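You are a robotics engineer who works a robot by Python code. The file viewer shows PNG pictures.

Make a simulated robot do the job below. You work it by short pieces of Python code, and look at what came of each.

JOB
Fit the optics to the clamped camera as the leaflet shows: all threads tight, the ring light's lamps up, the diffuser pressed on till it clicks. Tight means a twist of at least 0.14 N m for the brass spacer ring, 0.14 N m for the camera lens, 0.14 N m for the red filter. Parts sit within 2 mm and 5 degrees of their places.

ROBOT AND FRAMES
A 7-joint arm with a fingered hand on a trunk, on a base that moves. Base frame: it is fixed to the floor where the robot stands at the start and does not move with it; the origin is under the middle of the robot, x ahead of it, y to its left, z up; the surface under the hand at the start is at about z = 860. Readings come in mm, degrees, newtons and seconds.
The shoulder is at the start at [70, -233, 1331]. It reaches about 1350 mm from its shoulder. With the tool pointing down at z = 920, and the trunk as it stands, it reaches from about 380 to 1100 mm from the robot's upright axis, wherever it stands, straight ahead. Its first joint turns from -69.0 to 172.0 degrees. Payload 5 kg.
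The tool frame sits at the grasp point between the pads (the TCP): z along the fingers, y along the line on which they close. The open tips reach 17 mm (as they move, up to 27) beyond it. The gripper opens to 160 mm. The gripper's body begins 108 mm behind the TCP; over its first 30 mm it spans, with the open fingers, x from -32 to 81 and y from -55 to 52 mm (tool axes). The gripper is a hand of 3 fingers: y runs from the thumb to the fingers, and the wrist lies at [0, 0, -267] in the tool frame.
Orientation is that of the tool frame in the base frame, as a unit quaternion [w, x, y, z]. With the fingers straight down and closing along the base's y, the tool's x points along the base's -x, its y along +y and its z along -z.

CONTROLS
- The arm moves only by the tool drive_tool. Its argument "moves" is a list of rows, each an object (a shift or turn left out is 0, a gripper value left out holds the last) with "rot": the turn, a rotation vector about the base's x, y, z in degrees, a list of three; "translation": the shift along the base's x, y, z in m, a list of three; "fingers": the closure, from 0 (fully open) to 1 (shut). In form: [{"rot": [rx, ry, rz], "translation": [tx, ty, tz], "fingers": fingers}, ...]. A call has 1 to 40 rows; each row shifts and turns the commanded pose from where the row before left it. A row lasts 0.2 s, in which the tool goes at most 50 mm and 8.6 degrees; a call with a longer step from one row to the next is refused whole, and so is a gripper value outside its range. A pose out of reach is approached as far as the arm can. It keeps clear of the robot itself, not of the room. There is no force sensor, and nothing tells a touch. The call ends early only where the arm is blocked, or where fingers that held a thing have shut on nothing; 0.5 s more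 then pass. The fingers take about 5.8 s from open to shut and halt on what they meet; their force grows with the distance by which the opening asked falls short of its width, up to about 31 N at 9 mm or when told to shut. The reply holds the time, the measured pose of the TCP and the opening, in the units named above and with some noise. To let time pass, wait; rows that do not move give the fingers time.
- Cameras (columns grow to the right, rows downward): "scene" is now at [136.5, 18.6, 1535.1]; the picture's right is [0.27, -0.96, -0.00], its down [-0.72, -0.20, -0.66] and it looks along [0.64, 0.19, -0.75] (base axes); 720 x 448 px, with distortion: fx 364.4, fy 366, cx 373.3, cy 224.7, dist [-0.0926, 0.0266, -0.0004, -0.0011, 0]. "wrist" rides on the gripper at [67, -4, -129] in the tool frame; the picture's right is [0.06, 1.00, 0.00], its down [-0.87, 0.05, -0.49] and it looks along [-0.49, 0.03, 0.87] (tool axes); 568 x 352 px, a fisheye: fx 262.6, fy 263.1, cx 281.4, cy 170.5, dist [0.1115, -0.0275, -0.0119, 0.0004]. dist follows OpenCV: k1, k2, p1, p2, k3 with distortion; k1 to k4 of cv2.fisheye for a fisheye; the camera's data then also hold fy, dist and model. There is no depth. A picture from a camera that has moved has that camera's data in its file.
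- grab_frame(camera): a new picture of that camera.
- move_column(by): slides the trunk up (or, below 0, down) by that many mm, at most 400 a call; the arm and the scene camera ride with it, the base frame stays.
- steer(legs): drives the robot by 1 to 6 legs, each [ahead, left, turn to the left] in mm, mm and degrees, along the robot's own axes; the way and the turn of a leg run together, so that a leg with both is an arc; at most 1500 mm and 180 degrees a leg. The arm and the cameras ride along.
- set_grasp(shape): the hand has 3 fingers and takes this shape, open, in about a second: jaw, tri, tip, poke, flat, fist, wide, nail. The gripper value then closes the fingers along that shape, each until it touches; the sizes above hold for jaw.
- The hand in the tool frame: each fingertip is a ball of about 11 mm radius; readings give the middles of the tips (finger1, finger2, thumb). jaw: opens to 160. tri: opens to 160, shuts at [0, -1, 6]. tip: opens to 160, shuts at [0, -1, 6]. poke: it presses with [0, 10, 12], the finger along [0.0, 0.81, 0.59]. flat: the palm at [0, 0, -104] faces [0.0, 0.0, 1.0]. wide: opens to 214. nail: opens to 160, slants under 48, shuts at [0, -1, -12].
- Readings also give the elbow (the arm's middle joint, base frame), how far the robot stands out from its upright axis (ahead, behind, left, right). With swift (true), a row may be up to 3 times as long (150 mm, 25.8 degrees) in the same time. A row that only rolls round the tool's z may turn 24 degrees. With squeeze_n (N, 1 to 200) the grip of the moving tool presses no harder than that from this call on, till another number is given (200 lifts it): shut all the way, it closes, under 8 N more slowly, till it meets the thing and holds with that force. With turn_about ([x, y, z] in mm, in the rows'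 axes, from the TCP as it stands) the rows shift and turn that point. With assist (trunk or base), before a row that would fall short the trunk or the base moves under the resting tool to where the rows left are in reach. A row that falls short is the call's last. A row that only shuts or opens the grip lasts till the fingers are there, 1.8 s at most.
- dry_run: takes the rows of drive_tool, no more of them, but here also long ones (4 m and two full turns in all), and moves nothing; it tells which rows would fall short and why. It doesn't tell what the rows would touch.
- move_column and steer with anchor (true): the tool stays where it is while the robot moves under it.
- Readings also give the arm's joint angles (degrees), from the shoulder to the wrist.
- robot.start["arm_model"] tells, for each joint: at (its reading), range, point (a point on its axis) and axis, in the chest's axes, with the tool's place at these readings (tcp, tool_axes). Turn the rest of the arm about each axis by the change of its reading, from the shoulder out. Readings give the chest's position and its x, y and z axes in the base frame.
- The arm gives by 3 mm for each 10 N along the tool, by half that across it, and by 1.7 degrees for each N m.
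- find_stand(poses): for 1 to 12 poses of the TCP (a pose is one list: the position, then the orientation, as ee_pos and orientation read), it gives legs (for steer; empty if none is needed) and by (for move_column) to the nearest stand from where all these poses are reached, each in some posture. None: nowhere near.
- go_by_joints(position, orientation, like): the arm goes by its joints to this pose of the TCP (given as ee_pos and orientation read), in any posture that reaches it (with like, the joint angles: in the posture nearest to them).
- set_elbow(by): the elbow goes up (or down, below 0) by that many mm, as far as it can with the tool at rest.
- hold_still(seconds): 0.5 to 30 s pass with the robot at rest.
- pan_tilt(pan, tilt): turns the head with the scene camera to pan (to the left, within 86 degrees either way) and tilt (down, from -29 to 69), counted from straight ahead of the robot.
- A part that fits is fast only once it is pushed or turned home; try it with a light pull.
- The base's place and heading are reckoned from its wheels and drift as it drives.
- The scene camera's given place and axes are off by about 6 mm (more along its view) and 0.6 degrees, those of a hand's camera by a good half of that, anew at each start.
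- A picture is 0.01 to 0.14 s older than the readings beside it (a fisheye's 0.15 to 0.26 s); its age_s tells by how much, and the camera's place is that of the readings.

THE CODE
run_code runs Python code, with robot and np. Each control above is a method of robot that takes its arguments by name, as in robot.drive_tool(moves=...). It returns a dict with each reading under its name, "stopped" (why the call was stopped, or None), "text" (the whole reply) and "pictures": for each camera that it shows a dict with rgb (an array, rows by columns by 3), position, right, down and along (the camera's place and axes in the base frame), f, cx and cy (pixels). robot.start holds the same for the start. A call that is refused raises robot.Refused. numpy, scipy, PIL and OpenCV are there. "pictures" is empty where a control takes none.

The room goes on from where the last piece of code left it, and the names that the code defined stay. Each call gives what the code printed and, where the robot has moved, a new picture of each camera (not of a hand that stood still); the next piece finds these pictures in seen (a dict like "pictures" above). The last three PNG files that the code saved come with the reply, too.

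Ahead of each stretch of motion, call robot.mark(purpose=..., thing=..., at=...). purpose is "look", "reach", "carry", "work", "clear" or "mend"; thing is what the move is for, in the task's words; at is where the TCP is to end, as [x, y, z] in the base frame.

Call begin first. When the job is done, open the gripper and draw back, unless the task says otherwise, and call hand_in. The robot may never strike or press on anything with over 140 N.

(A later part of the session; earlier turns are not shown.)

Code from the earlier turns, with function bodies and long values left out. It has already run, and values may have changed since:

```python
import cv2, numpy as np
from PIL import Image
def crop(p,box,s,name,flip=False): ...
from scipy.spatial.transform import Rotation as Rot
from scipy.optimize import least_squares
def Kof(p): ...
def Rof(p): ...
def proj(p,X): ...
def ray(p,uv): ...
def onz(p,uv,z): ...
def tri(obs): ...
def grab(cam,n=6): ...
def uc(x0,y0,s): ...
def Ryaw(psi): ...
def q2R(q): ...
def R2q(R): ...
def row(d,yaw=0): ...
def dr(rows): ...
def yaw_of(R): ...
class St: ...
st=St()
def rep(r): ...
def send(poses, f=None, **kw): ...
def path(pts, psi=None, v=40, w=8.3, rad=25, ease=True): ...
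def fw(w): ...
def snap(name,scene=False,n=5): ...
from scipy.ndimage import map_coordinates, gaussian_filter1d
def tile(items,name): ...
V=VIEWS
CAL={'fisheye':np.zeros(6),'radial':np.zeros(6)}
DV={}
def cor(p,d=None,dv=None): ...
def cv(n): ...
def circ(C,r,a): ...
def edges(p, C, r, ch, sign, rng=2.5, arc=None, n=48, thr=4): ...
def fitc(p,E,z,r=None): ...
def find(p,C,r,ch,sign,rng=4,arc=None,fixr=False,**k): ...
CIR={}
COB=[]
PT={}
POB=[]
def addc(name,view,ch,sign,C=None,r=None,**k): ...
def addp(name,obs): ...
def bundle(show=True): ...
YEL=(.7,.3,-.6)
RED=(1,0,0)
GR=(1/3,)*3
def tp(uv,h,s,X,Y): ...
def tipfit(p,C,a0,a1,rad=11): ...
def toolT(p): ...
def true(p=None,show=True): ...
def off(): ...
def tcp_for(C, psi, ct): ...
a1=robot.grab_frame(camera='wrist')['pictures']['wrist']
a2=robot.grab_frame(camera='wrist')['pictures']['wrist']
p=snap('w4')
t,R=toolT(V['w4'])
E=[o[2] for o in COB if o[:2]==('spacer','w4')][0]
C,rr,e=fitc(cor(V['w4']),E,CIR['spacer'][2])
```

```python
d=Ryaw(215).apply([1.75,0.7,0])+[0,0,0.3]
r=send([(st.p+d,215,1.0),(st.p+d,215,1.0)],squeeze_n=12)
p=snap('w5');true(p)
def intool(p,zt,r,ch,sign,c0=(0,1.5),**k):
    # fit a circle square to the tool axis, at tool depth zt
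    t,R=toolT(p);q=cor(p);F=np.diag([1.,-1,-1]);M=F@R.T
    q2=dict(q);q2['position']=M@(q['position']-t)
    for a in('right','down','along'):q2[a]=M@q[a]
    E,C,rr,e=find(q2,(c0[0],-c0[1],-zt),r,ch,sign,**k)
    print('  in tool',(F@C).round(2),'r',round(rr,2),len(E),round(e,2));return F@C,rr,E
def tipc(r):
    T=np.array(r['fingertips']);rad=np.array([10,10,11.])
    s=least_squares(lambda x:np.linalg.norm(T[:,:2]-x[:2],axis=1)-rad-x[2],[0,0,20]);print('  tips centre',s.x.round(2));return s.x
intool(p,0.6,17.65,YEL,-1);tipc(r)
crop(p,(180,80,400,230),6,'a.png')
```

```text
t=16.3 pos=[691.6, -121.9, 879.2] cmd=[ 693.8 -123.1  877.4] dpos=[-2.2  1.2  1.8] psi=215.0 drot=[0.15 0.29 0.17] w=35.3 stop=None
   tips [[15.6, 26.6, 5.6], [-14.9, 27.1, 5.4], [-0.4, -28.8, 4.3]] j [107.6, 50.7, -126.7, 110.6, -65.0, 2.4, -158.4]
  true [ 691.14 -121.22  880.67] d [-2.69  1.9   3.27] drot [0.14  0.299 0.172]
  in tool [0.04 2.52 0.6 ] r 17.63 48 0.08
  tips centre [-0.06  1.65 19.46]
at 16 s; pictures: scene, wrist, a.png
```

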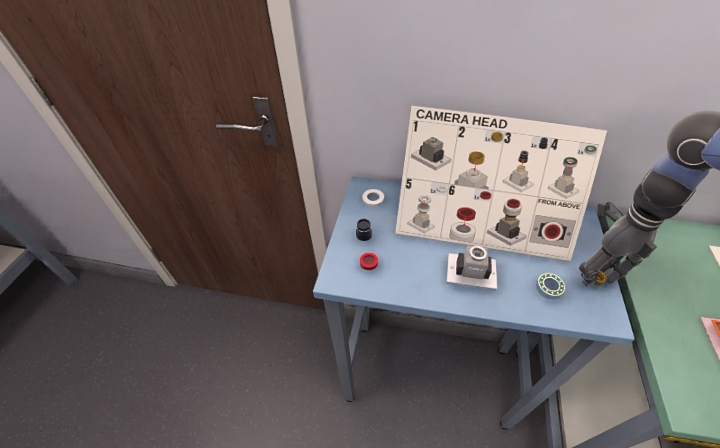

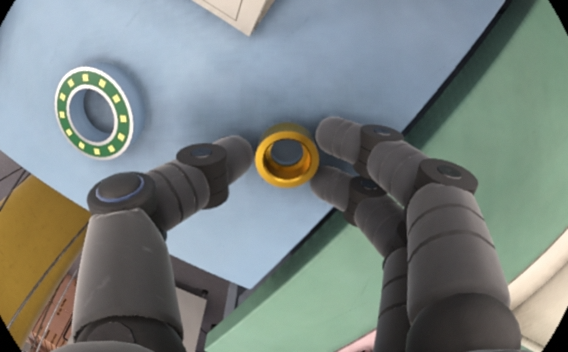

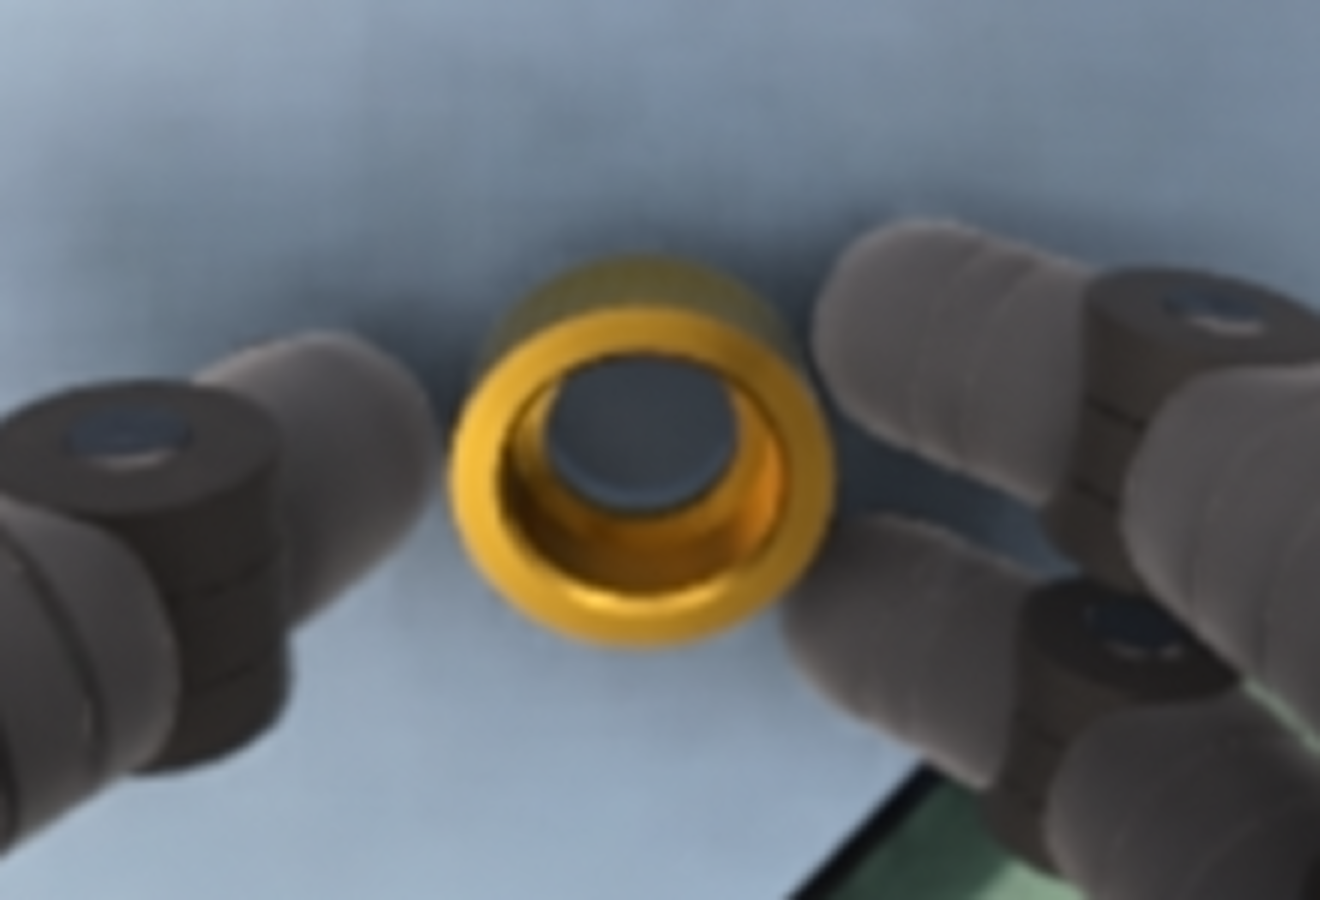

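```python
def wait(s=.5):
    r=robot.hold_still(seconds=s);st.last=r;rep(r);return r
r=wait(.7)
p=snap('w5');true(p)
intool(p,0.6,17.65,YEL,-1);tipc(r)
crop(p,(180,80,400,230),6,'a.png')
```

```text
t=17.1 pos=[691.7, -121.9, 879.1] cmd=[ 693.8 -123.1  877.4] dpos=[-2.1  1.2  1.7] psi=215.0 drot=[0.15 0.29 0.17] w=27.8 stop=None
   tips [[14.9, 23.5, 6.1], [-15.2, 22.8, 6.2], [-0.3, -24.8, 3.5]] j [107.6, 50.7, -126.7, 110.6, -65.0, 2.4, -158.4]
  true [ 691.23 -121.21  880.68] d [-2.59  1.91  3.27] drot [0.136 0.301 0.173]
  in tool [0.01 2.32 0.6 ] r 17.55 46 0.07
  tips centre [ 0.34  2.09 15.89]
at 17 s; pictures: scene, wrist, a.png
```

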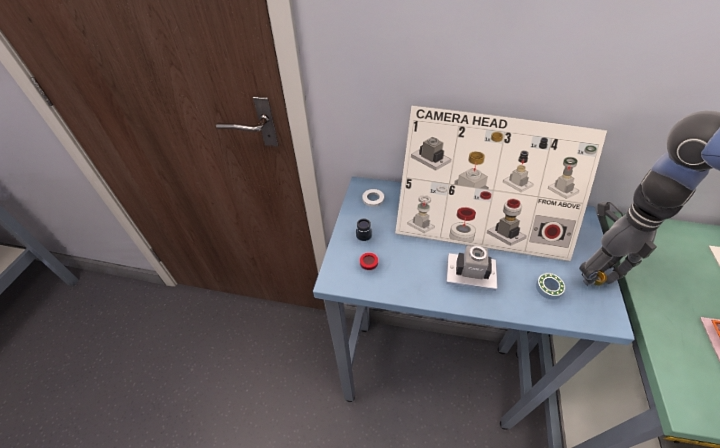

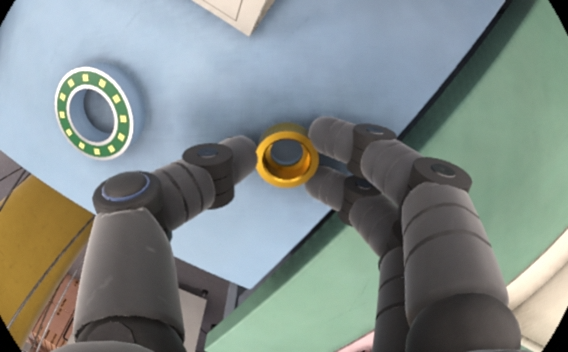

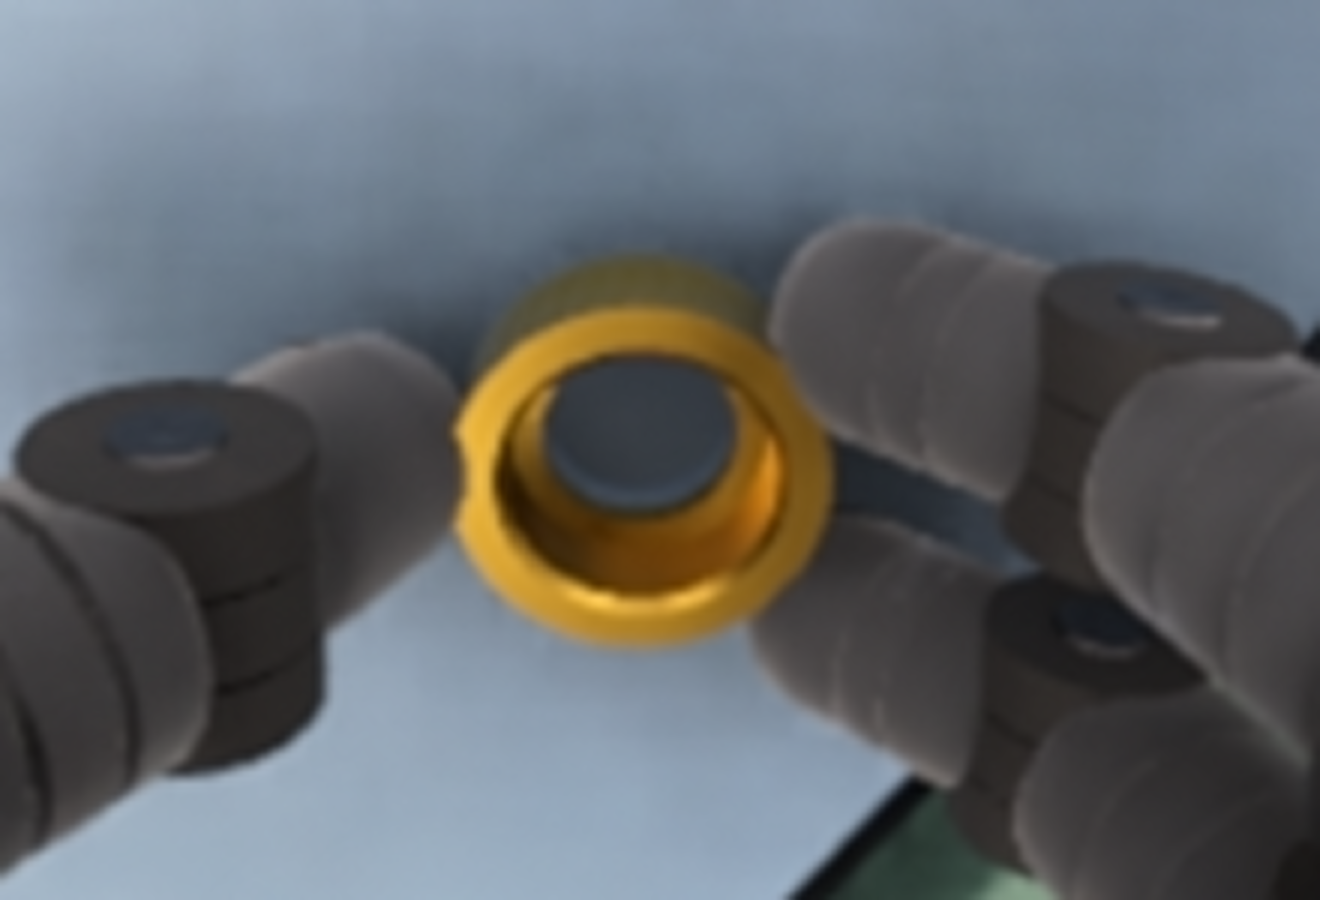

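```python
X,e=tri([(cv('w1'),np.array([404.6,55.])),(cv('w2'),tp((250,255),40,10,368,634))]);print(X,e)
for v in('w1','w2'):
    addc('mount',v,GR,-1,X,18,rng=2.5);addc('mountin',v,GR,1,X,13,rng=2.5)
def settle(ps,n=2): return ps+[ps[-1]]*n
robot.mark(purpose='carry',thing='brass spacer ring',at=[float(X[0]),float(X[1]),float(X[2]+20)])
o=np.array([-2,1,2.])
h=np.r_[tcp_for(X,250,(36,2.3)),X[2]+48]-o
r=send(settle(path([st.p+[0,0,70],h+[10,-90,0],h],psi=250,rad=45)))
p=snap('w6',True);true(p)
intool(p,0.6,17.65,YEL,-1);tipc(r)
crop(p,(160,10,420,210),6,'a.png')
```

```text
[637.40054446 160.48997424 936.07958093] [array([0., 0.]), array([ 0., -0.])]
mount w1 46 [637.68 160.67 936.08] 17.82 0.13
mountin w1 48 [637.78 160.27 936.08] 13.02 0.08
mount w2 48 [637.45 161.12 936.08] 17.92 0.2
mountin w2 48 [638.   160.32 936.08] 12.1 0.36
t=19.8 pos=[624.1, 127.4, 981.8] cmd=[624.9 126.4 982.1] dpos=[-0.8  1.  -0.3] psi=250.0 drot=[-0.13  0.19 -0.2 ] w=26.6 stop=None
   tips [[14.9, 23.5, 6.1], [-14.9, 22.5, 6.2], [-0.2, -24.3, 3.9]] j [112.4, 31.1, -117.3, 122.8, -67.3, 7.8, -161.4]
  true [622.04 128.14 984.12] d [-2.88  1.69  2.04] drot [ 0.105  0.12  -0.099]
  in tool [0.2 2.5 0.6] r 17.11 37 0.09
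  tips centre [ 0.7   2.25 15.56]
at 20 s; pictures: scene, wrist, a.png
```

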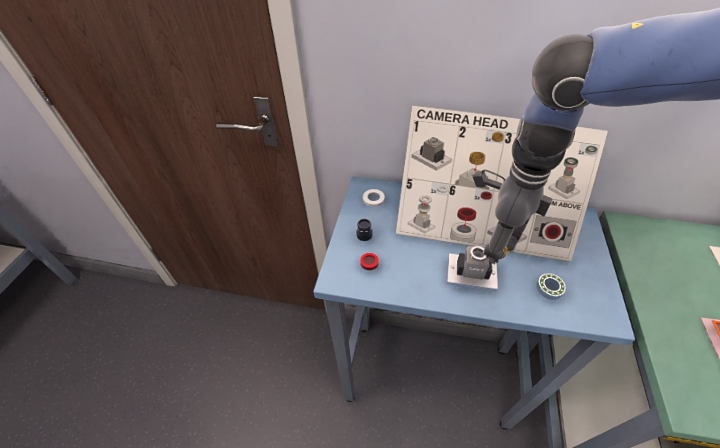

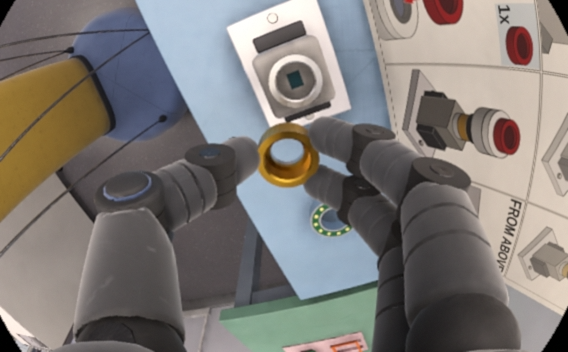

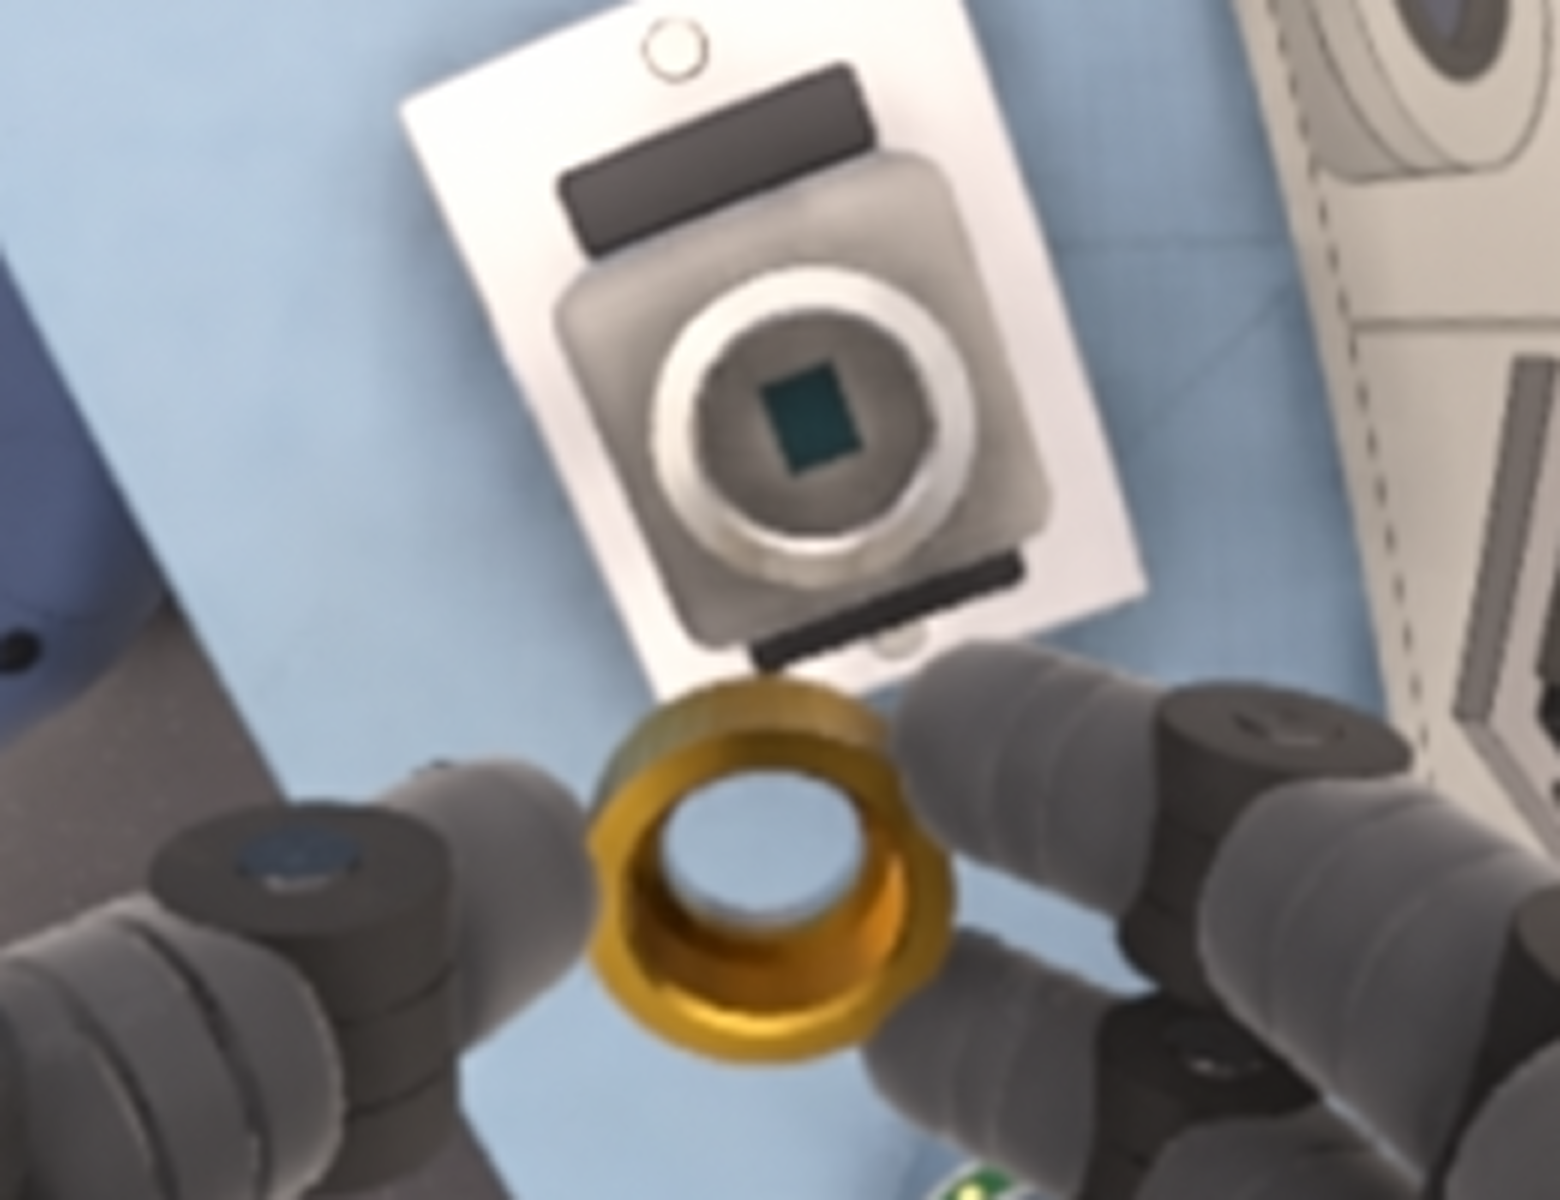

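```python
def fuse(p):
    if p.get('fused'): return
    t,R=toolT(p); p['position']=p['position']+(np.array(p['read']['ee_pos'])-t)/2; p['fused']=True
_snap=snap
def snap(name,scene=False,n=5):
    p=_snap(name,scene,n);fuse(p);true(p);return p
for v in V:
    if 'read' in V[v]: fuse(V[v])
RECT={};ROB=[]
def rectpts(q,side,s):
    c,sn=np.cos(np.radians(q[3])),np.sin(np.radians(q[3]));ex=np.array([c,sn,0]);ey=np.array([-sn,c,0])
    n,h,t,l=[(ex,q[4],ey,q[5]),(ey,q[5],ex,q[4]),(-ex,q[4],ey,q[5]),(-ey,q[5],ex,q[4])][side]
    return q[:3]+n*h+np.outer(s,t)*l,n,h
def rect_edges(p,q,rng,ch=RED,thr=10):
    im=p['rgb'].astype(float)@np.array(ch,float);E=[];Sd=[];s=np.arange(-rng-1,rng+1.01,.1);top=np.percentile(im,99.5)
    for side in range(4):
        ss=np.linspace(-.92,.92,14);X,n,h=rectpts(q,side,ss);u=proj(p,X);t=proj(p,rectpts(q,side,ss+.01)[0])-u;o=proj(p,X+n)-u
        N=np.c_[t[:,1],-t[:,0]];N/=np.linalg.norm(N,axis=1,keepdims=True);N*=np.sign((N*o).sum(1))[:,None]
        for ui,ni in zip(u,N):
            w=ui+s[:,None]*ni
            if w.min()<0 or w[:,0].max()>im.shape[1]-1 or w[:,1].max()>im.shape[0]-1: continue
            val=map_coordinates(im,[w[:,1],w[:,0]],order=1)
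            g=-gaussian_filter1d(val,5,order=1,mode='nearest')[10:-10]*10;k=g.argmax()
            oo=np.clip(np.round(w[k+10]+2.5*ni).astype(int),0,[im.shape[1]-1,im.shape[0]-1]);col=p['rgb'][oo[1],oo[0]]
            if 0<k<len(g)-1 and g[k]>thr and val[k]>.75*top and col[2]>col[0]+8: E.append(w[k+10]);Sd.append(side)
    return np.array(E).reshape(-1,2),np.array(Sd,int)
def addr(name,view,rng=4):
    E,Sd=rect_edges(cv(view),RECT[name],rng);print(name,view,np.bincount(Sd,minlength=4))
    ROB[:]=[o for o in ROB if o[:2]!=(name,view)]+([(name,view,E,Sd)] if len(E) else [])
def rres(q,cam,l,Sd):
    d=l@np.array([cam['right'],cam['down'],cam['along']]);t=(q[2]-cam['position'][2])/d[:,2];X=cam['position']+d*t[:,None]
    a=np.radians(q[3]+90*Sd);return ((X[:,0]-q[0])*np.cos(a)+(X[:,1]-q[1])*np.sin(a)-np.where(Sd%2==0,q[4],q[5]))/t*cam['f']
def cres(c,q,l):
    d=l@np.array([q['right'],q['down'],q['along']]);t=(c[2]-q['position'][2])/d[:,2]
    X=q['position']+d*t[:,None];return (np.linalg.norm(X[:,:2]-c[:2],axis=1)-c[3])/t*q['f']
SIG={'w1':1.0,'w2':1.5,'w3':1.5};TIES=[]
def bundle(show=True):
    cn=list(CIR);pn=list(PT);rn=list(RECT);vn=sorted({o[1] for o in COB+POB+ROB})
    x0=np.concatenate([CAL['fisheye'],CAL['radial']]+[CIR[k] for k in cn]+[PT[k] for k in pn]+[RECT[k] for k in rn]+[DV.get(v,np.zeros(6)) for v in vn])
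    def un(x):
        i=12;c={k:x[i+4*j:i+4*j+4] for j,k in enumerate(cn)};i+=4*len(cn)
        P={k:x[i+3*j:i+3*j+3] for j,k in enumerate(pn)};i+=3*len(pn)
        Q={k:x[i+6*j:i+6*j+6] for j,k in enumerate(rn)};i+=6*len(rn)
        return {'fisheye':x[:6],'radial':x[6:12]},c,P,Q,{k:x[i+6*j:i+6*j+6] for j,k in enumerate(vn)}
    loc=[ray(V[o[1]],o[2])@Rof(V[o[1]]).T for o in COB];locr=[ray(V[o[1]],o[2])@Rof(V[o[1]]).T for o in ROB];cache={}
    def cam(v,d):
        k=(v,d.tobytes())
        if k not in cache: cache[k]=cor(V[v],d)
        return cache[k]
    def f(x):
        cal,c,P,Q,dv=un(x); cams={v:cam(v,cal[V[v]['model']]+dv[v]) for v in vn}
        out=[x[:6]/np.r_[[.35]*3,2,2,1.5],x[6:12]/np.r_[[.6]*3,6,6,9]]+[dv[v]/np.r_[[.1]*3,[1]*3]/SIG.get(v,.6) for v in vn]
        out+=[cres(c[o[0]],cams[o[1]],l)/.6 for o,l in zip(COB,loc)]+[rres(Q[o[0]],cams[o[1]],l,o[3])/.5 for o,l in zip(ROB,locr)]
        out+=[(proj(cams[v],P[n])[0]-u)/.5 for n,v,u in POB]+[(c[a][:3]-c[b][:3])/.1 for a,b in TIES]
        return np.concatenate(out)
    s=least_squares(f,x0,loss='soft_l1',f_scale=1.5,max_nfev=25); cal,c,P,Q,dv=un(s.x); CAL.update(cal);CIR.update(c);PT.update(P);DV.update(dv);RECT.update(Q)
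    sd=un(np.sqrt(np.diag(np.linalg.pinv(s.jac.T@s.jac))))
    if show:
        print('rms',s.fun.std())
        print(CAL['fisheye'].round(2),sd[0]['fisheye'].round(2))
        for k in cn: print(k,CIR[k].round(2),sd[1][k].round(2))
        for k in pn: print(k,PT[k].round(2))
        for k in rn: print(k,RECT[k].round(2))
        for k in vn: print(k,DV[k].round(2))
np.set_printoptions(suppress=True,linewidth=160)
TIES+=[('mount','mountin'),('ringin','ringout')]
addc('mount','w6',GR,-1,rng=5);addc('mountin','w6',GR,1,rng=5)
addc('ringin','w5',RED,1);addc('ringout','w5',RED,-1)
COB[:]=[o for o in COB if o[:2]!=('mountin','w2')]
a=uc(160,10,6);cs=onz(cv('w6'),[a(397,105),a(1148,592)],872.5);print(cs)
RECT['plate']=np.r_[cs.mean(0),5.3,40,55]
for v in ('w1','w2','w3','w6'): addr('plate',v)
bundle(False)
for v in ('w1','w2','w3','w6'): addr('plate',v,2)
bundle()
```

```text
mount w6 48 [641.19 158.89 936.08] 17.74 0.07
mountin w6 48 [641.27 159.59 936.08] 12.96 0.17
ringin w5 48 [643.06 -15.52 877.25] 16.67 0.0
ringout w5 48 [642.67 -15.3  876.84] 29.31 0.07
[[597.33713469 210.37158613 872.5       ]
 [685.76015837 108.99256149 872.5       ]]
plate w1 [14 14 14 13]
plate w2 [14  4 11 13]
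plate w3 [0 0 5 9]
plate w6 [13  8 13  3]
plate w1 [14 14 14 14]
plate w2 [14  3 12 14]
plate w3 [ 0  0  5 10]
plate w6 [13  9 13  3]
rms 0.43532539239589063
[-0.   -0.13  0.21 -0.36  0.43  0.13] [0.1  0.12 0.16 0.7  1.04 1.4 ]
spacer [ 692.41 -123.29  879.62   17.59] [0.63 0.65 1.84 0.09]
ringin [643.93 -15.15 877.93  16.51] [0.59 0.6  1.76 0.07]
ringout [643.9  -15.11 877.92  29.27] [0.59 0.6  1.76 0.11]
mount [640.92 159.05 937.64  17.7 ] [0.83 0.79 1.74 0.08]
mountin [640.96 159.39 937.55  12.95] [0.83 0.79 1.74 0.08]
leaf_r [730.61 -68.15 865.72]
pl_nr [606.09 100.82 873.16]
tab_nr [ 559.05 -188.06  860.8 ]
plate [641.05 159.44 872.61   4.72  39.73  54.85]
w1 [-0.05 -0.04  0.    0.31 -0.03  0.31]
w2 [ 0.07 -0.01 -0.02 -0.34 -0.99  0.82]
w3 [-0.04  0.08  0.2  -0.31  0.04  0.86]
w4 [ 0.01  0.01 -0.    0.11 -0.35 -0.1 ]
w5 [ 0.01  0.01  0.   -0.    0.17  0.21]
w6 [-0.   -0.02 -0.01 -0.15  0.37 -0.52]
at 20 s; pictures: none, as the robot has not moved
```

```python
def tv(v): return toolT(cor(V[v],DV[v]))
def locate(v,extra=()):
    p=V[v];dv=np.zeros(6)
    for rng in (5,2):
        E,Sd=rect_edges(cor(p,dv=dv),RECT['plate'],rng);l=ray(p,E)@Rof(p).T
        s=least_squares(lambda d:np.r_[rres(RECT['plate'],cor(p,dv=d),l,Sd)/.35,d/np.r_[[.06]*3,[.6]*3]],dv,loss='soft_l1',f_scale=1.5);dv=s.x
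    DV[v]=dv;ROB[:]=[o for o in ROB if o[:2]!=('plate',v)]+[('plate',v,E,Sd)]
    sd=np.sqrt(np.diag(np.linalg.inv(s.jac.T@s.jac)));t,R=tv(v)
    print('  loc',v,np.bincount(Sd,minlength=4),t.round(2),'off',(t-p['cmd'][0]).round(2),'drot',(Rot.from_matrix(R)*Ryaw(p['cmd'][1]).inv()).as_rotvec(degrees=True).round(2),'sd',sd[3:].round(2))
    return t,R
def overlay(v,circs,box,s,name):
    p=cv(v) if isinstance(v,str) else v;x0,y0,x1,y1=box
    im=np.clip(cv2.resize(p['rgb'][y0:y1,x0:x1].astype(np.float32),None,fx=s,fy=s,interpolation=cv2.INTER_CUBIC),0,255).astype(np.uint8)
    for i,(C,r) in enumerate(circs):
        for u in proj(p,circ(C,r,np.arange(0,360,6))): cv2.circle(im,tuple(np.round((u-[x0,y0]+.5)*s-.5).astype(int)),1,[(255,0,0),(0,255,0),(0,255,255),(255,0,255),(255,255,0)][i%5],-1)
    Image.fromarray(im).save(name)
ct,_,_=intool(V['w5'],0.3,17.6,YEL,-1)
intool(V['w6'],0.3,17.6,YEL,-1)
AX=np.array([641.0,159.3]);ZM=937.6
o=tv('w6')[0]-st.p;print(o)
h=np.r_[tcp_for(AX,250,ct),ZM+19+4]-o
r=send(settle(path([h+[0,0,10],h],v=18,rad=10)))
p=snap('w7');t,R=locate('w7');print('spacer at',t+R@ct)
overlay('w7',[(np.r_[AX,ZM],17.7),(t+R@ct,17.6),(t+R@ct-[0,0,14],17.6)],(200,50,380,200),8,'a.png')
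```

```text
in tool [0.05 2.06 0.3 ] r 17.58 46 0.06
  in tool [0.25 2.25 0.3 ] r 17.16 38 0.12
[-2.06607842  1.29990096  1.52131214]
t=21.2 pos=[640.5, 159.3, 961.6] cmd=[641.1 158.7 959.1] dpos=[-0.6  0.6  2.5] psi=250.0 drot=[-0.13  0.19 -0.2 ] w=26.6 stop=None
   tips [[14.9, 23.5, 6.1], [-14.9, 22.5, 6.2], [-0.2, -24.3, 3.9]] j [109.8, 27.4, -116.9, 119.1, -66.7, 7.0, -161.1]
  true [640.32 159.59 962.64] d [-0.79  0.93  3.56] drot [-0.017  0.155 -0.119]
  loc w7 [ 9 14  6  1] [640.37 159.96 963.21] off [-0.74  1.31  4.13] drot [-0.01  0.15 -0.13] sd [0.23 0.26 0.33]
spacer at [642.32075451 159.30142642 962.90152999]
at 21 s; pictures: scene, wrist, a.png
```

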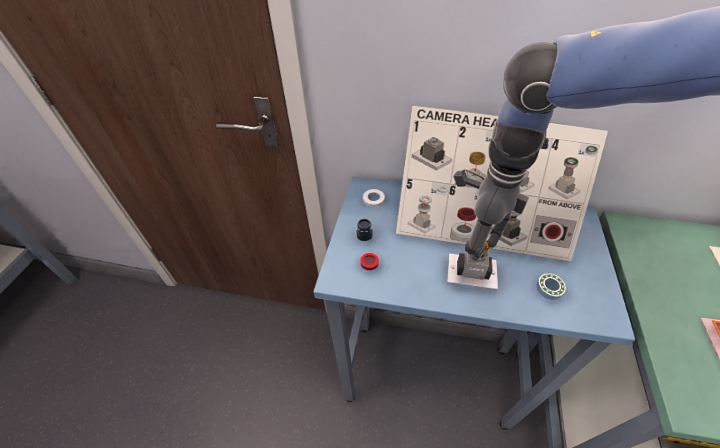

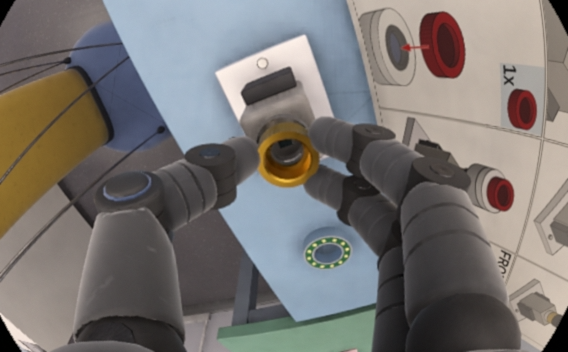

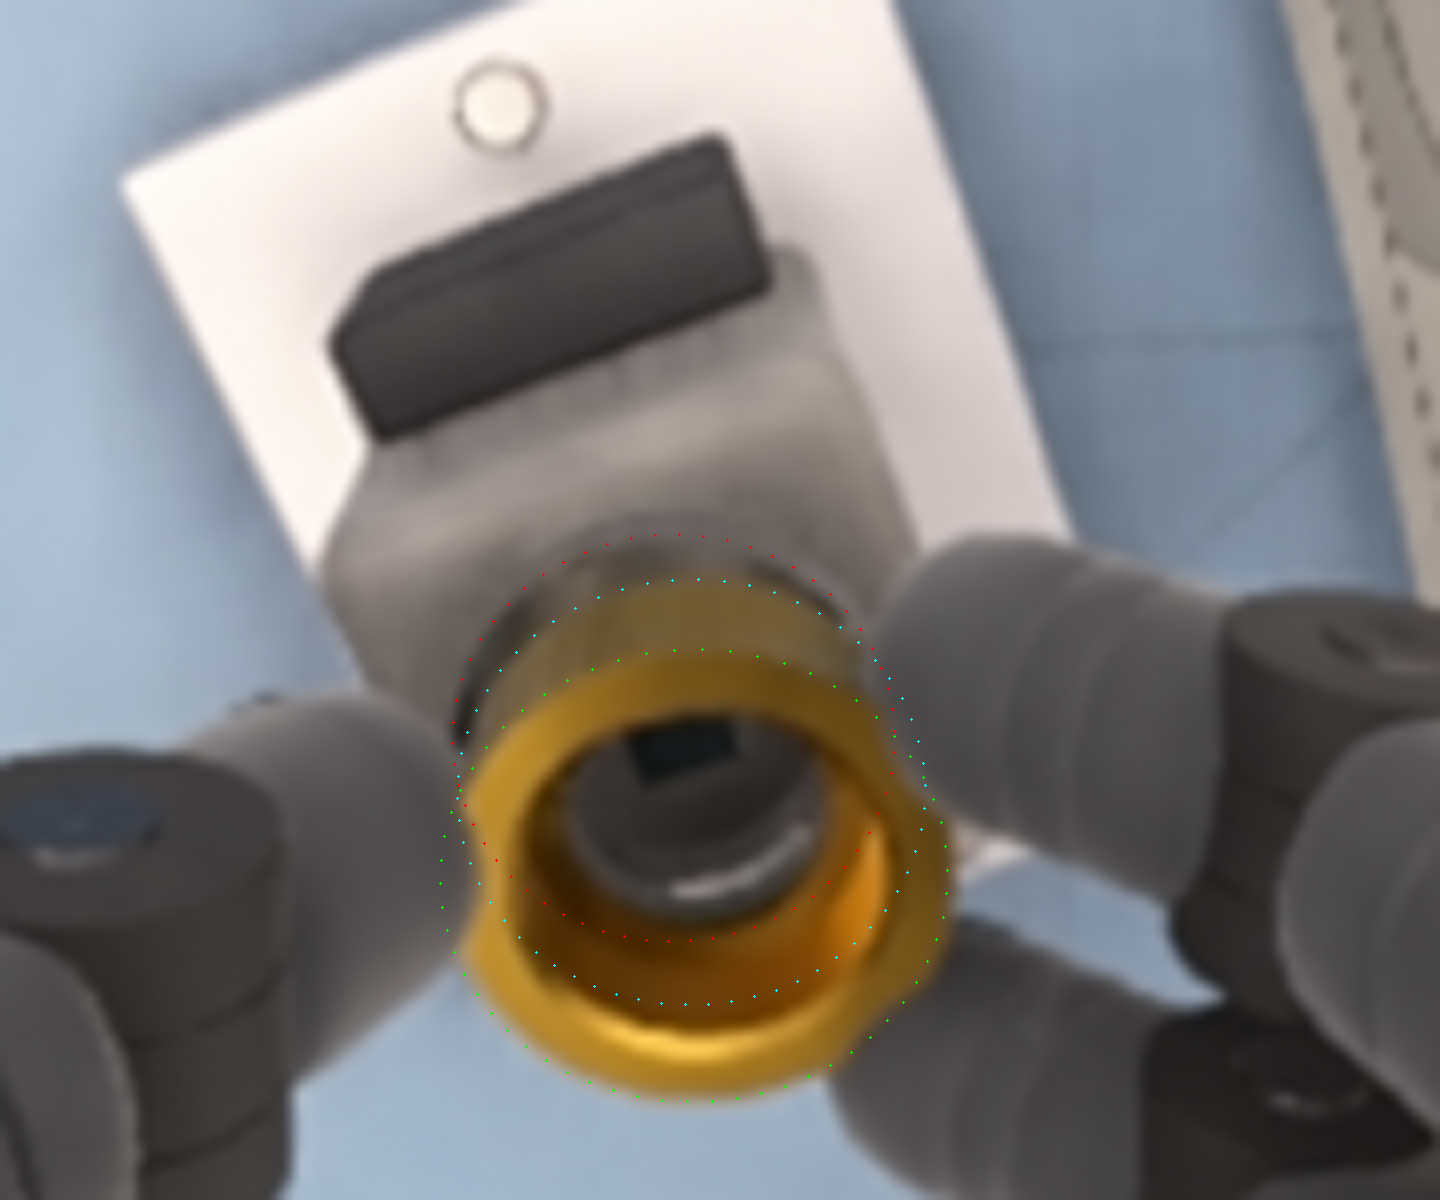

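```python
addc('ringin','w7',RED,1);addc('ringout','w7',RED,-1)
addp('bolt_l',{'w6':uc(160,10,6)(675,49),'w7':uc(200,50,8)(500,107)})
bundle()
for v in ('w4','w5','w6','w7'):
    t,R=tv(v);print(v,(t-V[v]['cmd'][0]).round(2),(t+R@ct).round(2))
```

```text
ringin w7 48 [643.65 -15.27 877.93] 16.03 0.15
ringout w7 33 [644.35 -12.52 877.92] 27.52 0.37
rms 0.6192700280944575
[-0.15  0.01  0.15 -0.84 -0.11 -0.04] [0.09 0.1  0.13 0.7  1.04 1.4 ]
spacer [ 692.74 -122.95  880.22   17.52] [0.63 0.67 1.78 0.08]
ringin [644.33 -15.44 878.43  16.39] [0.56 0.58 1.71 0.06]
ringout [644.2  -15.26 878.17  29.13] [0.56 0.58 1.71 0.09]
mount [640.84 158.96 937.09  17.73] [0.7  0.71 1.7  0.07]
mountin [640.87 159.29 936.99  12.98] [0.7  0.71 1.71 0.07]
leaf_r [730.68 -68.03 866.3 ]
pl_nr [606.19 100.44 873.04]
tab_nr [ 560.5  -187.41  862.08]
bolt_l [637.08 205.   876.2 ]
plate [641.03 159.2  872.41   4.84  39.74  54.87]
w1 [-0.02 -0.06 -0.    0.03 -0.35  0.84]
w2 [ 0.12 -0.07 -0.01 -0.46 -1.16  2.04]
w3 [ 0.03  0.04  0.21 -0.18  0.06  1.12]
w4 [ 0.02  0.01  0.    0.17 -0.3  -0.07]
w5 [ 0.02  0.01  0.   -0.01  0.16  0.33]
w6 [-0.01 -0.02 -0.01 -0.09  0.45 -0.31]
w7 [-0.05  0.02 -0.01 -0.05 -0.   -0.84]
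w4 [-2.4   0.6   2.04] [ 690.82 -124.6   878.83]
w5 [-2.56  1.38  2.26] [ 692.5  -123.39  879.35]
w6 [-2.05  1.12  1.38] [624.82 126.92 983.15]
w7 [-0.71  1.22  4.34] [642.36 159.22 963.12]
at 21 s; pictures: none, as the robot has not moved
```

```python
COB[:]=[o for o in COB if o[:2]!=('ringout','w7')];bundle(False)
print(CIR['mount'].round(2),RECT['plate'].round(2),CAL['fisheye'].round(2))
AX=(CIR['mountin'][:2]+CIR['mount'][:2]+RECT['plate'][:2])/3;ZM=CIR['mount'][2]
ct,_,_=intool(V['w5'],0.0,17.6,YEL,-1)
t,R=tv('w7');d=AX-(t+R@ct)[:2];print(d,t)
p0=st.p+np.r_[d,0]
r=send(settle([(p0-[0,0,z],250) for z in (1.5,4,6,7.5,9,10)]))
p=snap('w8');t,R=locate('w8');print('spacer at',t+R@ct);intool(p,0.0,17.6,YEL,-1);intool(V['w7'],0.0,17.6,YEL,-1)
overlay('w8',[(np.r_[AX,ZM],17.7),(t+R@ct,17.6),(t+R@ct-[0,0,14],17.6)],(200,50,380,200),8,'a.png')
```

```text
[640.85 158.94 937.24  17.72] [641.02 159.24 872.41   4.81  39.73  54.84] [-0.09 -0.03  0.15 -0.68  0.11  0.03]
  in tool [0.31 1.96 0.  ] r 17.55 46 0.07
[-1.42314691 -0.29740082] [640.38986455 159.83384558 963.10516584]
t=22.9 pos=[640.1, 160.0, 952.6] cmd=[639.7 158.4 949.1] dpos=[0.4 1.6 3.5] psi=250.0 drot=[ 0.03  0.16 -0.2 ] w=27.1 stop=None
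   tips [[15.2, 22.0, 5.9], [-14.9, 22.6, 5.6], [-0.2, -24.3, 3.9]] j [109.5, 27.3, -117.7, 119.2, -65.8, 6.2, -161.1]
  true [639.1  159.78 953.27] d [-0.59  1.42  4.19] drot [0.085 0.107 0.012]
  loc w8 [ 9 14  6  1] [638.59 159.46 953.52] off [-1.1   1.1   4.44] drot [0.08 0.13 0.  ] sd [0.23 0.26 0.29]
spacer at [640.54120882 159.07432359 953.51365888]
  in tool [0.23 2.09 0.  ] r 17.57 38 0.07
  in tool [0.44 2.15 0.  ] r 17.22 41 0.1
at 23 s; pictures: scene, wrist, a.png
```

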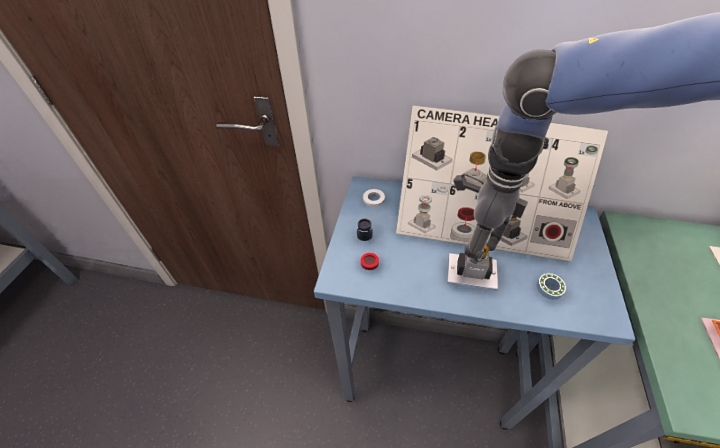

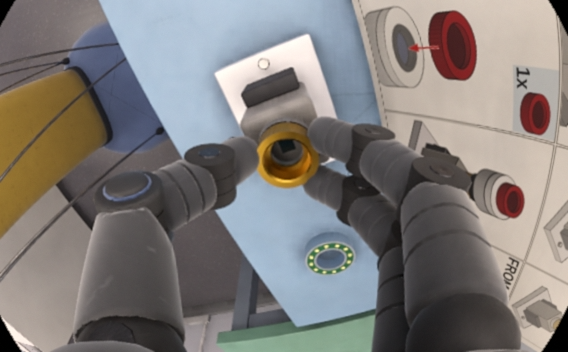

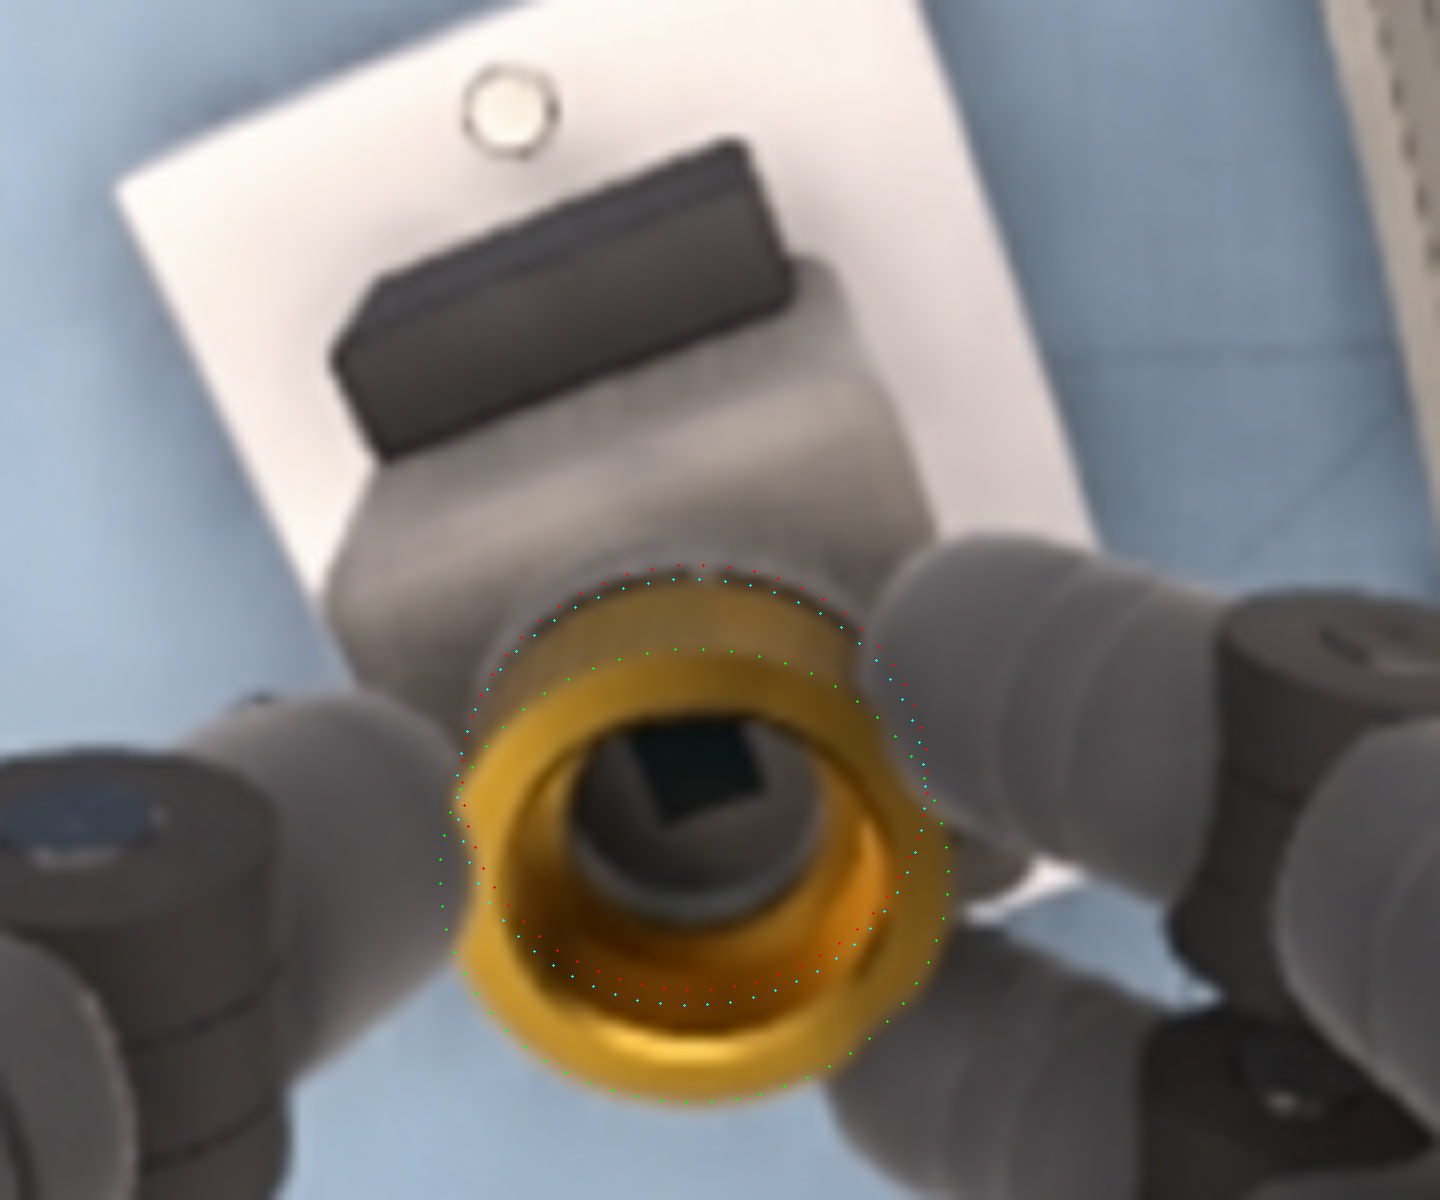

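```python
def screw(dpsi,dz,ct,dz0=0,step=8.4,ns=2,dxy=(0,0),f=None,**kw):
    c=st.p+Ryaw(st.psi).apply([ct[0],ct[1],0]);n=int(np.ceil(abs(dpsi)/step));ps=[]
    for i in range(1,n+1):
        psi=st.psi+dpsi*i/n;k=min(1,i/min(2,n))
        ps.append((c-Ryaw(psi).apply([ct[0],ct[1],0])+[dxy[0]*k,dxy[1]*k,dz*i/n+dz0*k],psi))
    return send(settle(ps,ns),f=f,**kw)
NV=[8]
def look(scene=False):
    NV[0]+=1;v=f'w{NV[0]}';snap(v,scene);locate(v);return v
robot.mark(purpose='work',thing='brass spacer ring',at=[641,159,951])
r=screw(-100,-0.4,ct,dz0=-1.0,dxy=(.2,0))
v=look();t,R=tv(v);c2,_,_=intool(V[v],0.0,17.6,YEL,-1);print('spacer at',t+R@c2)
overlay(v,[(np.r_[AX,ZM],17.7),(t+R@ct,17.6),(t+R@ct-[0,0,14],17.6)],(200,50,380,200),8,'a.png')
```

```text
t=25.9 pos=[642.1, 160.3, 954.0] cmd=[642.6 159.8 947.7] dpos=[-0.5  0.5  6.3] psi=150.0 drot=[-0.06 -0.22  0.34] w=27.7 stop=None
   tips [[15.2, 22.0, 5.9], [-15.2, 23.3, 6.0], [-0.2, -24.3, 3.9]] j [107.0, 28.0, -114.4, 118.7, -69.0, 5.1, -62.1]
  true [641.26 160.79 953.94] d [-1.3   0.95  6.26] drot [-0.027 -0.205  0.329]
  loc w9 [14  7  1 14] [641.64 161.23 953.73] off [-0.92  1.4   6.05] drot [-0.02 -0.22  0.35] sd [0.24 0.24 0.24]
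  in tool [0.09 2.44 0.  ] r 17.75 41 0.07
spacer at [640.51509451 159.05738526 953.72322065]
at 26 s; pictures: scene, wrist, a.png
```

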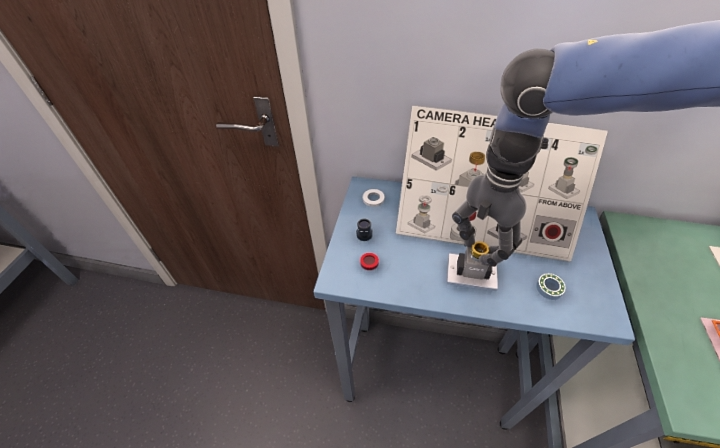

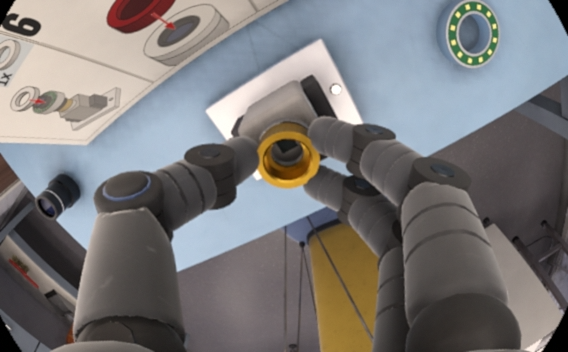

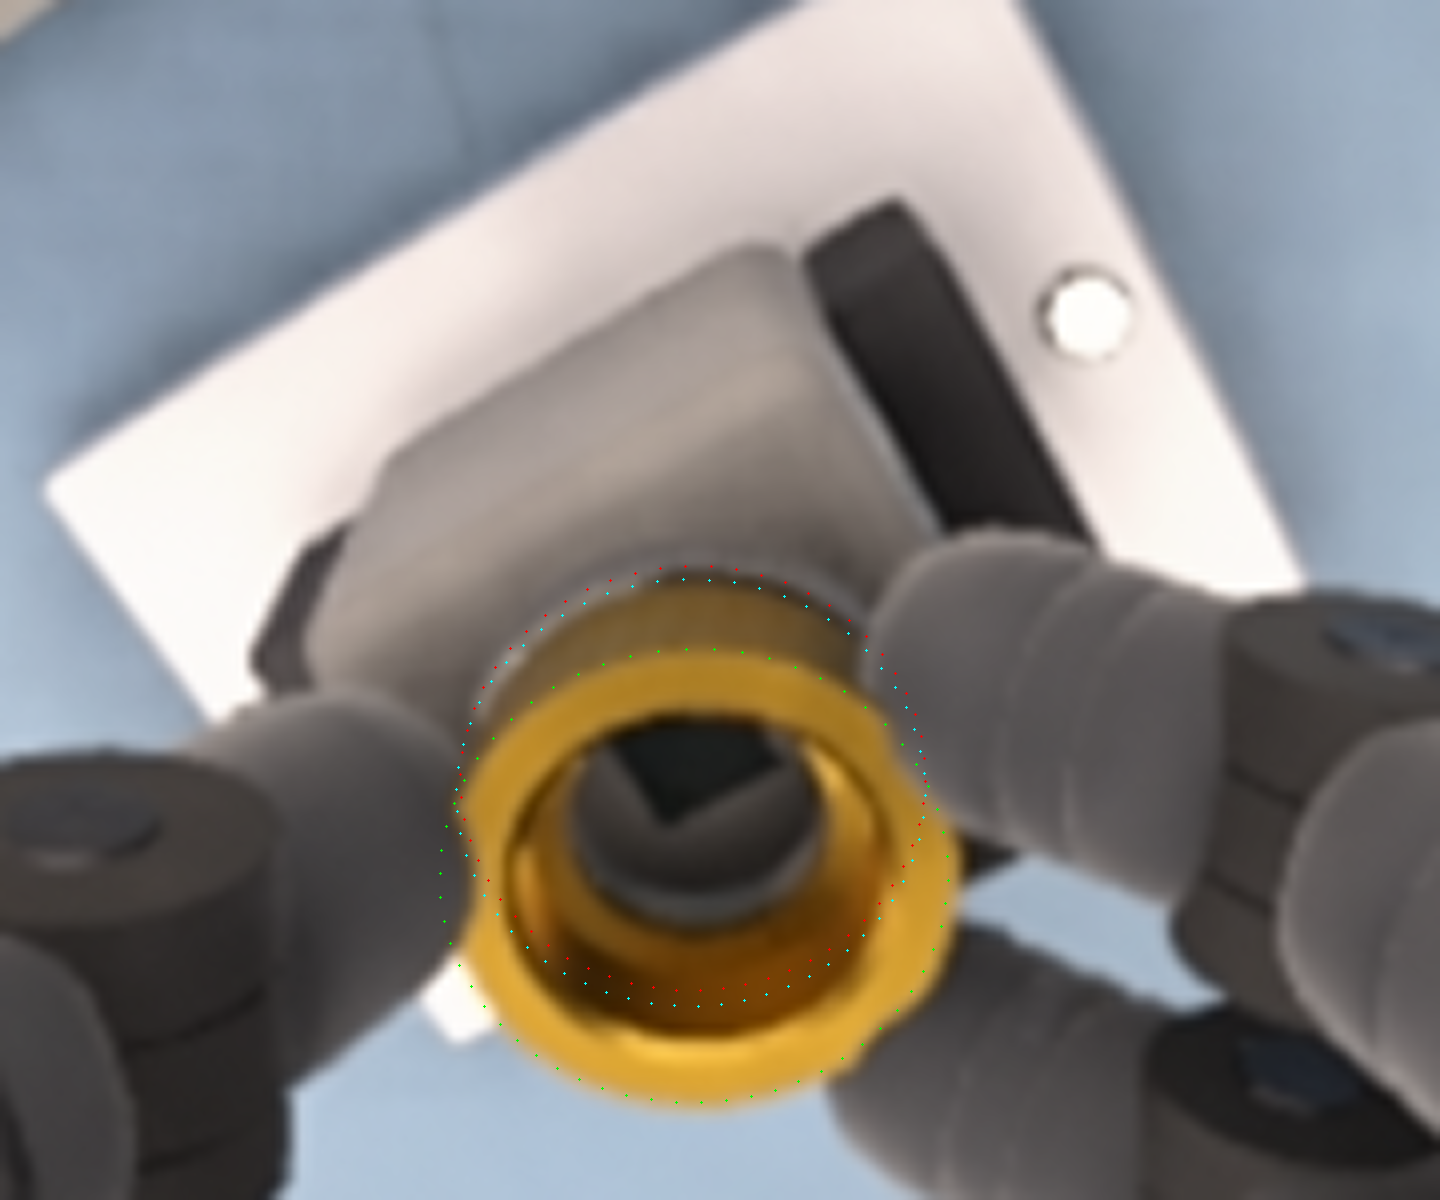

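```python
ct=np.array([0.2,2.2,0])
r=screw(-220,-0.5,ct)
v=look();t,R=tv(v);c2,_,_=intool(V[v],0.0,17.6,YEL,-1);print('spacer at',t+R@c2)
overlay(v,[(np.r_[AX,ZM],17.7),(t+R@ct,17.6),(t+R@ct-[0,0,14],17.6)],(200,50,380,200),8,'a.png')
```

```text
t=31.8 pos=[639.0, 157.8, 952.4] cmd=[639.6 156.9 947.2] dpos=[-0.6  0.9  5.2] psi=-70.0 drot=[-0.23 -0.12 -0.05] w=27.0 stop=None
   tips [[15.2, 22.0, 5.9], [-15.2, 23.3, 6.0], [-0.2, -24.3, 3.9]] j [104.7, 29.2, -111.4, 118.9, -71.9, 4.1, 157.8]
  true [639.23 157.93 952.68] d [-0.4   1.04  5.5 ] drot [-0.15  -0.194  0.165]
  loc w10 [ 5 14 11  0] [638.47 157.54 952.13] off [-1.16  0.65  4.95] drot [-0.16 -0.17  0.18] sd [0.24 0.26 0.34]
  in tool [0.01 2.74 0.  ] r 17.72 42 0.08
spacer at [641.03934872 158.49405614 952.13235632]
at 32 s; pictures: scene, wrist, a.png
```

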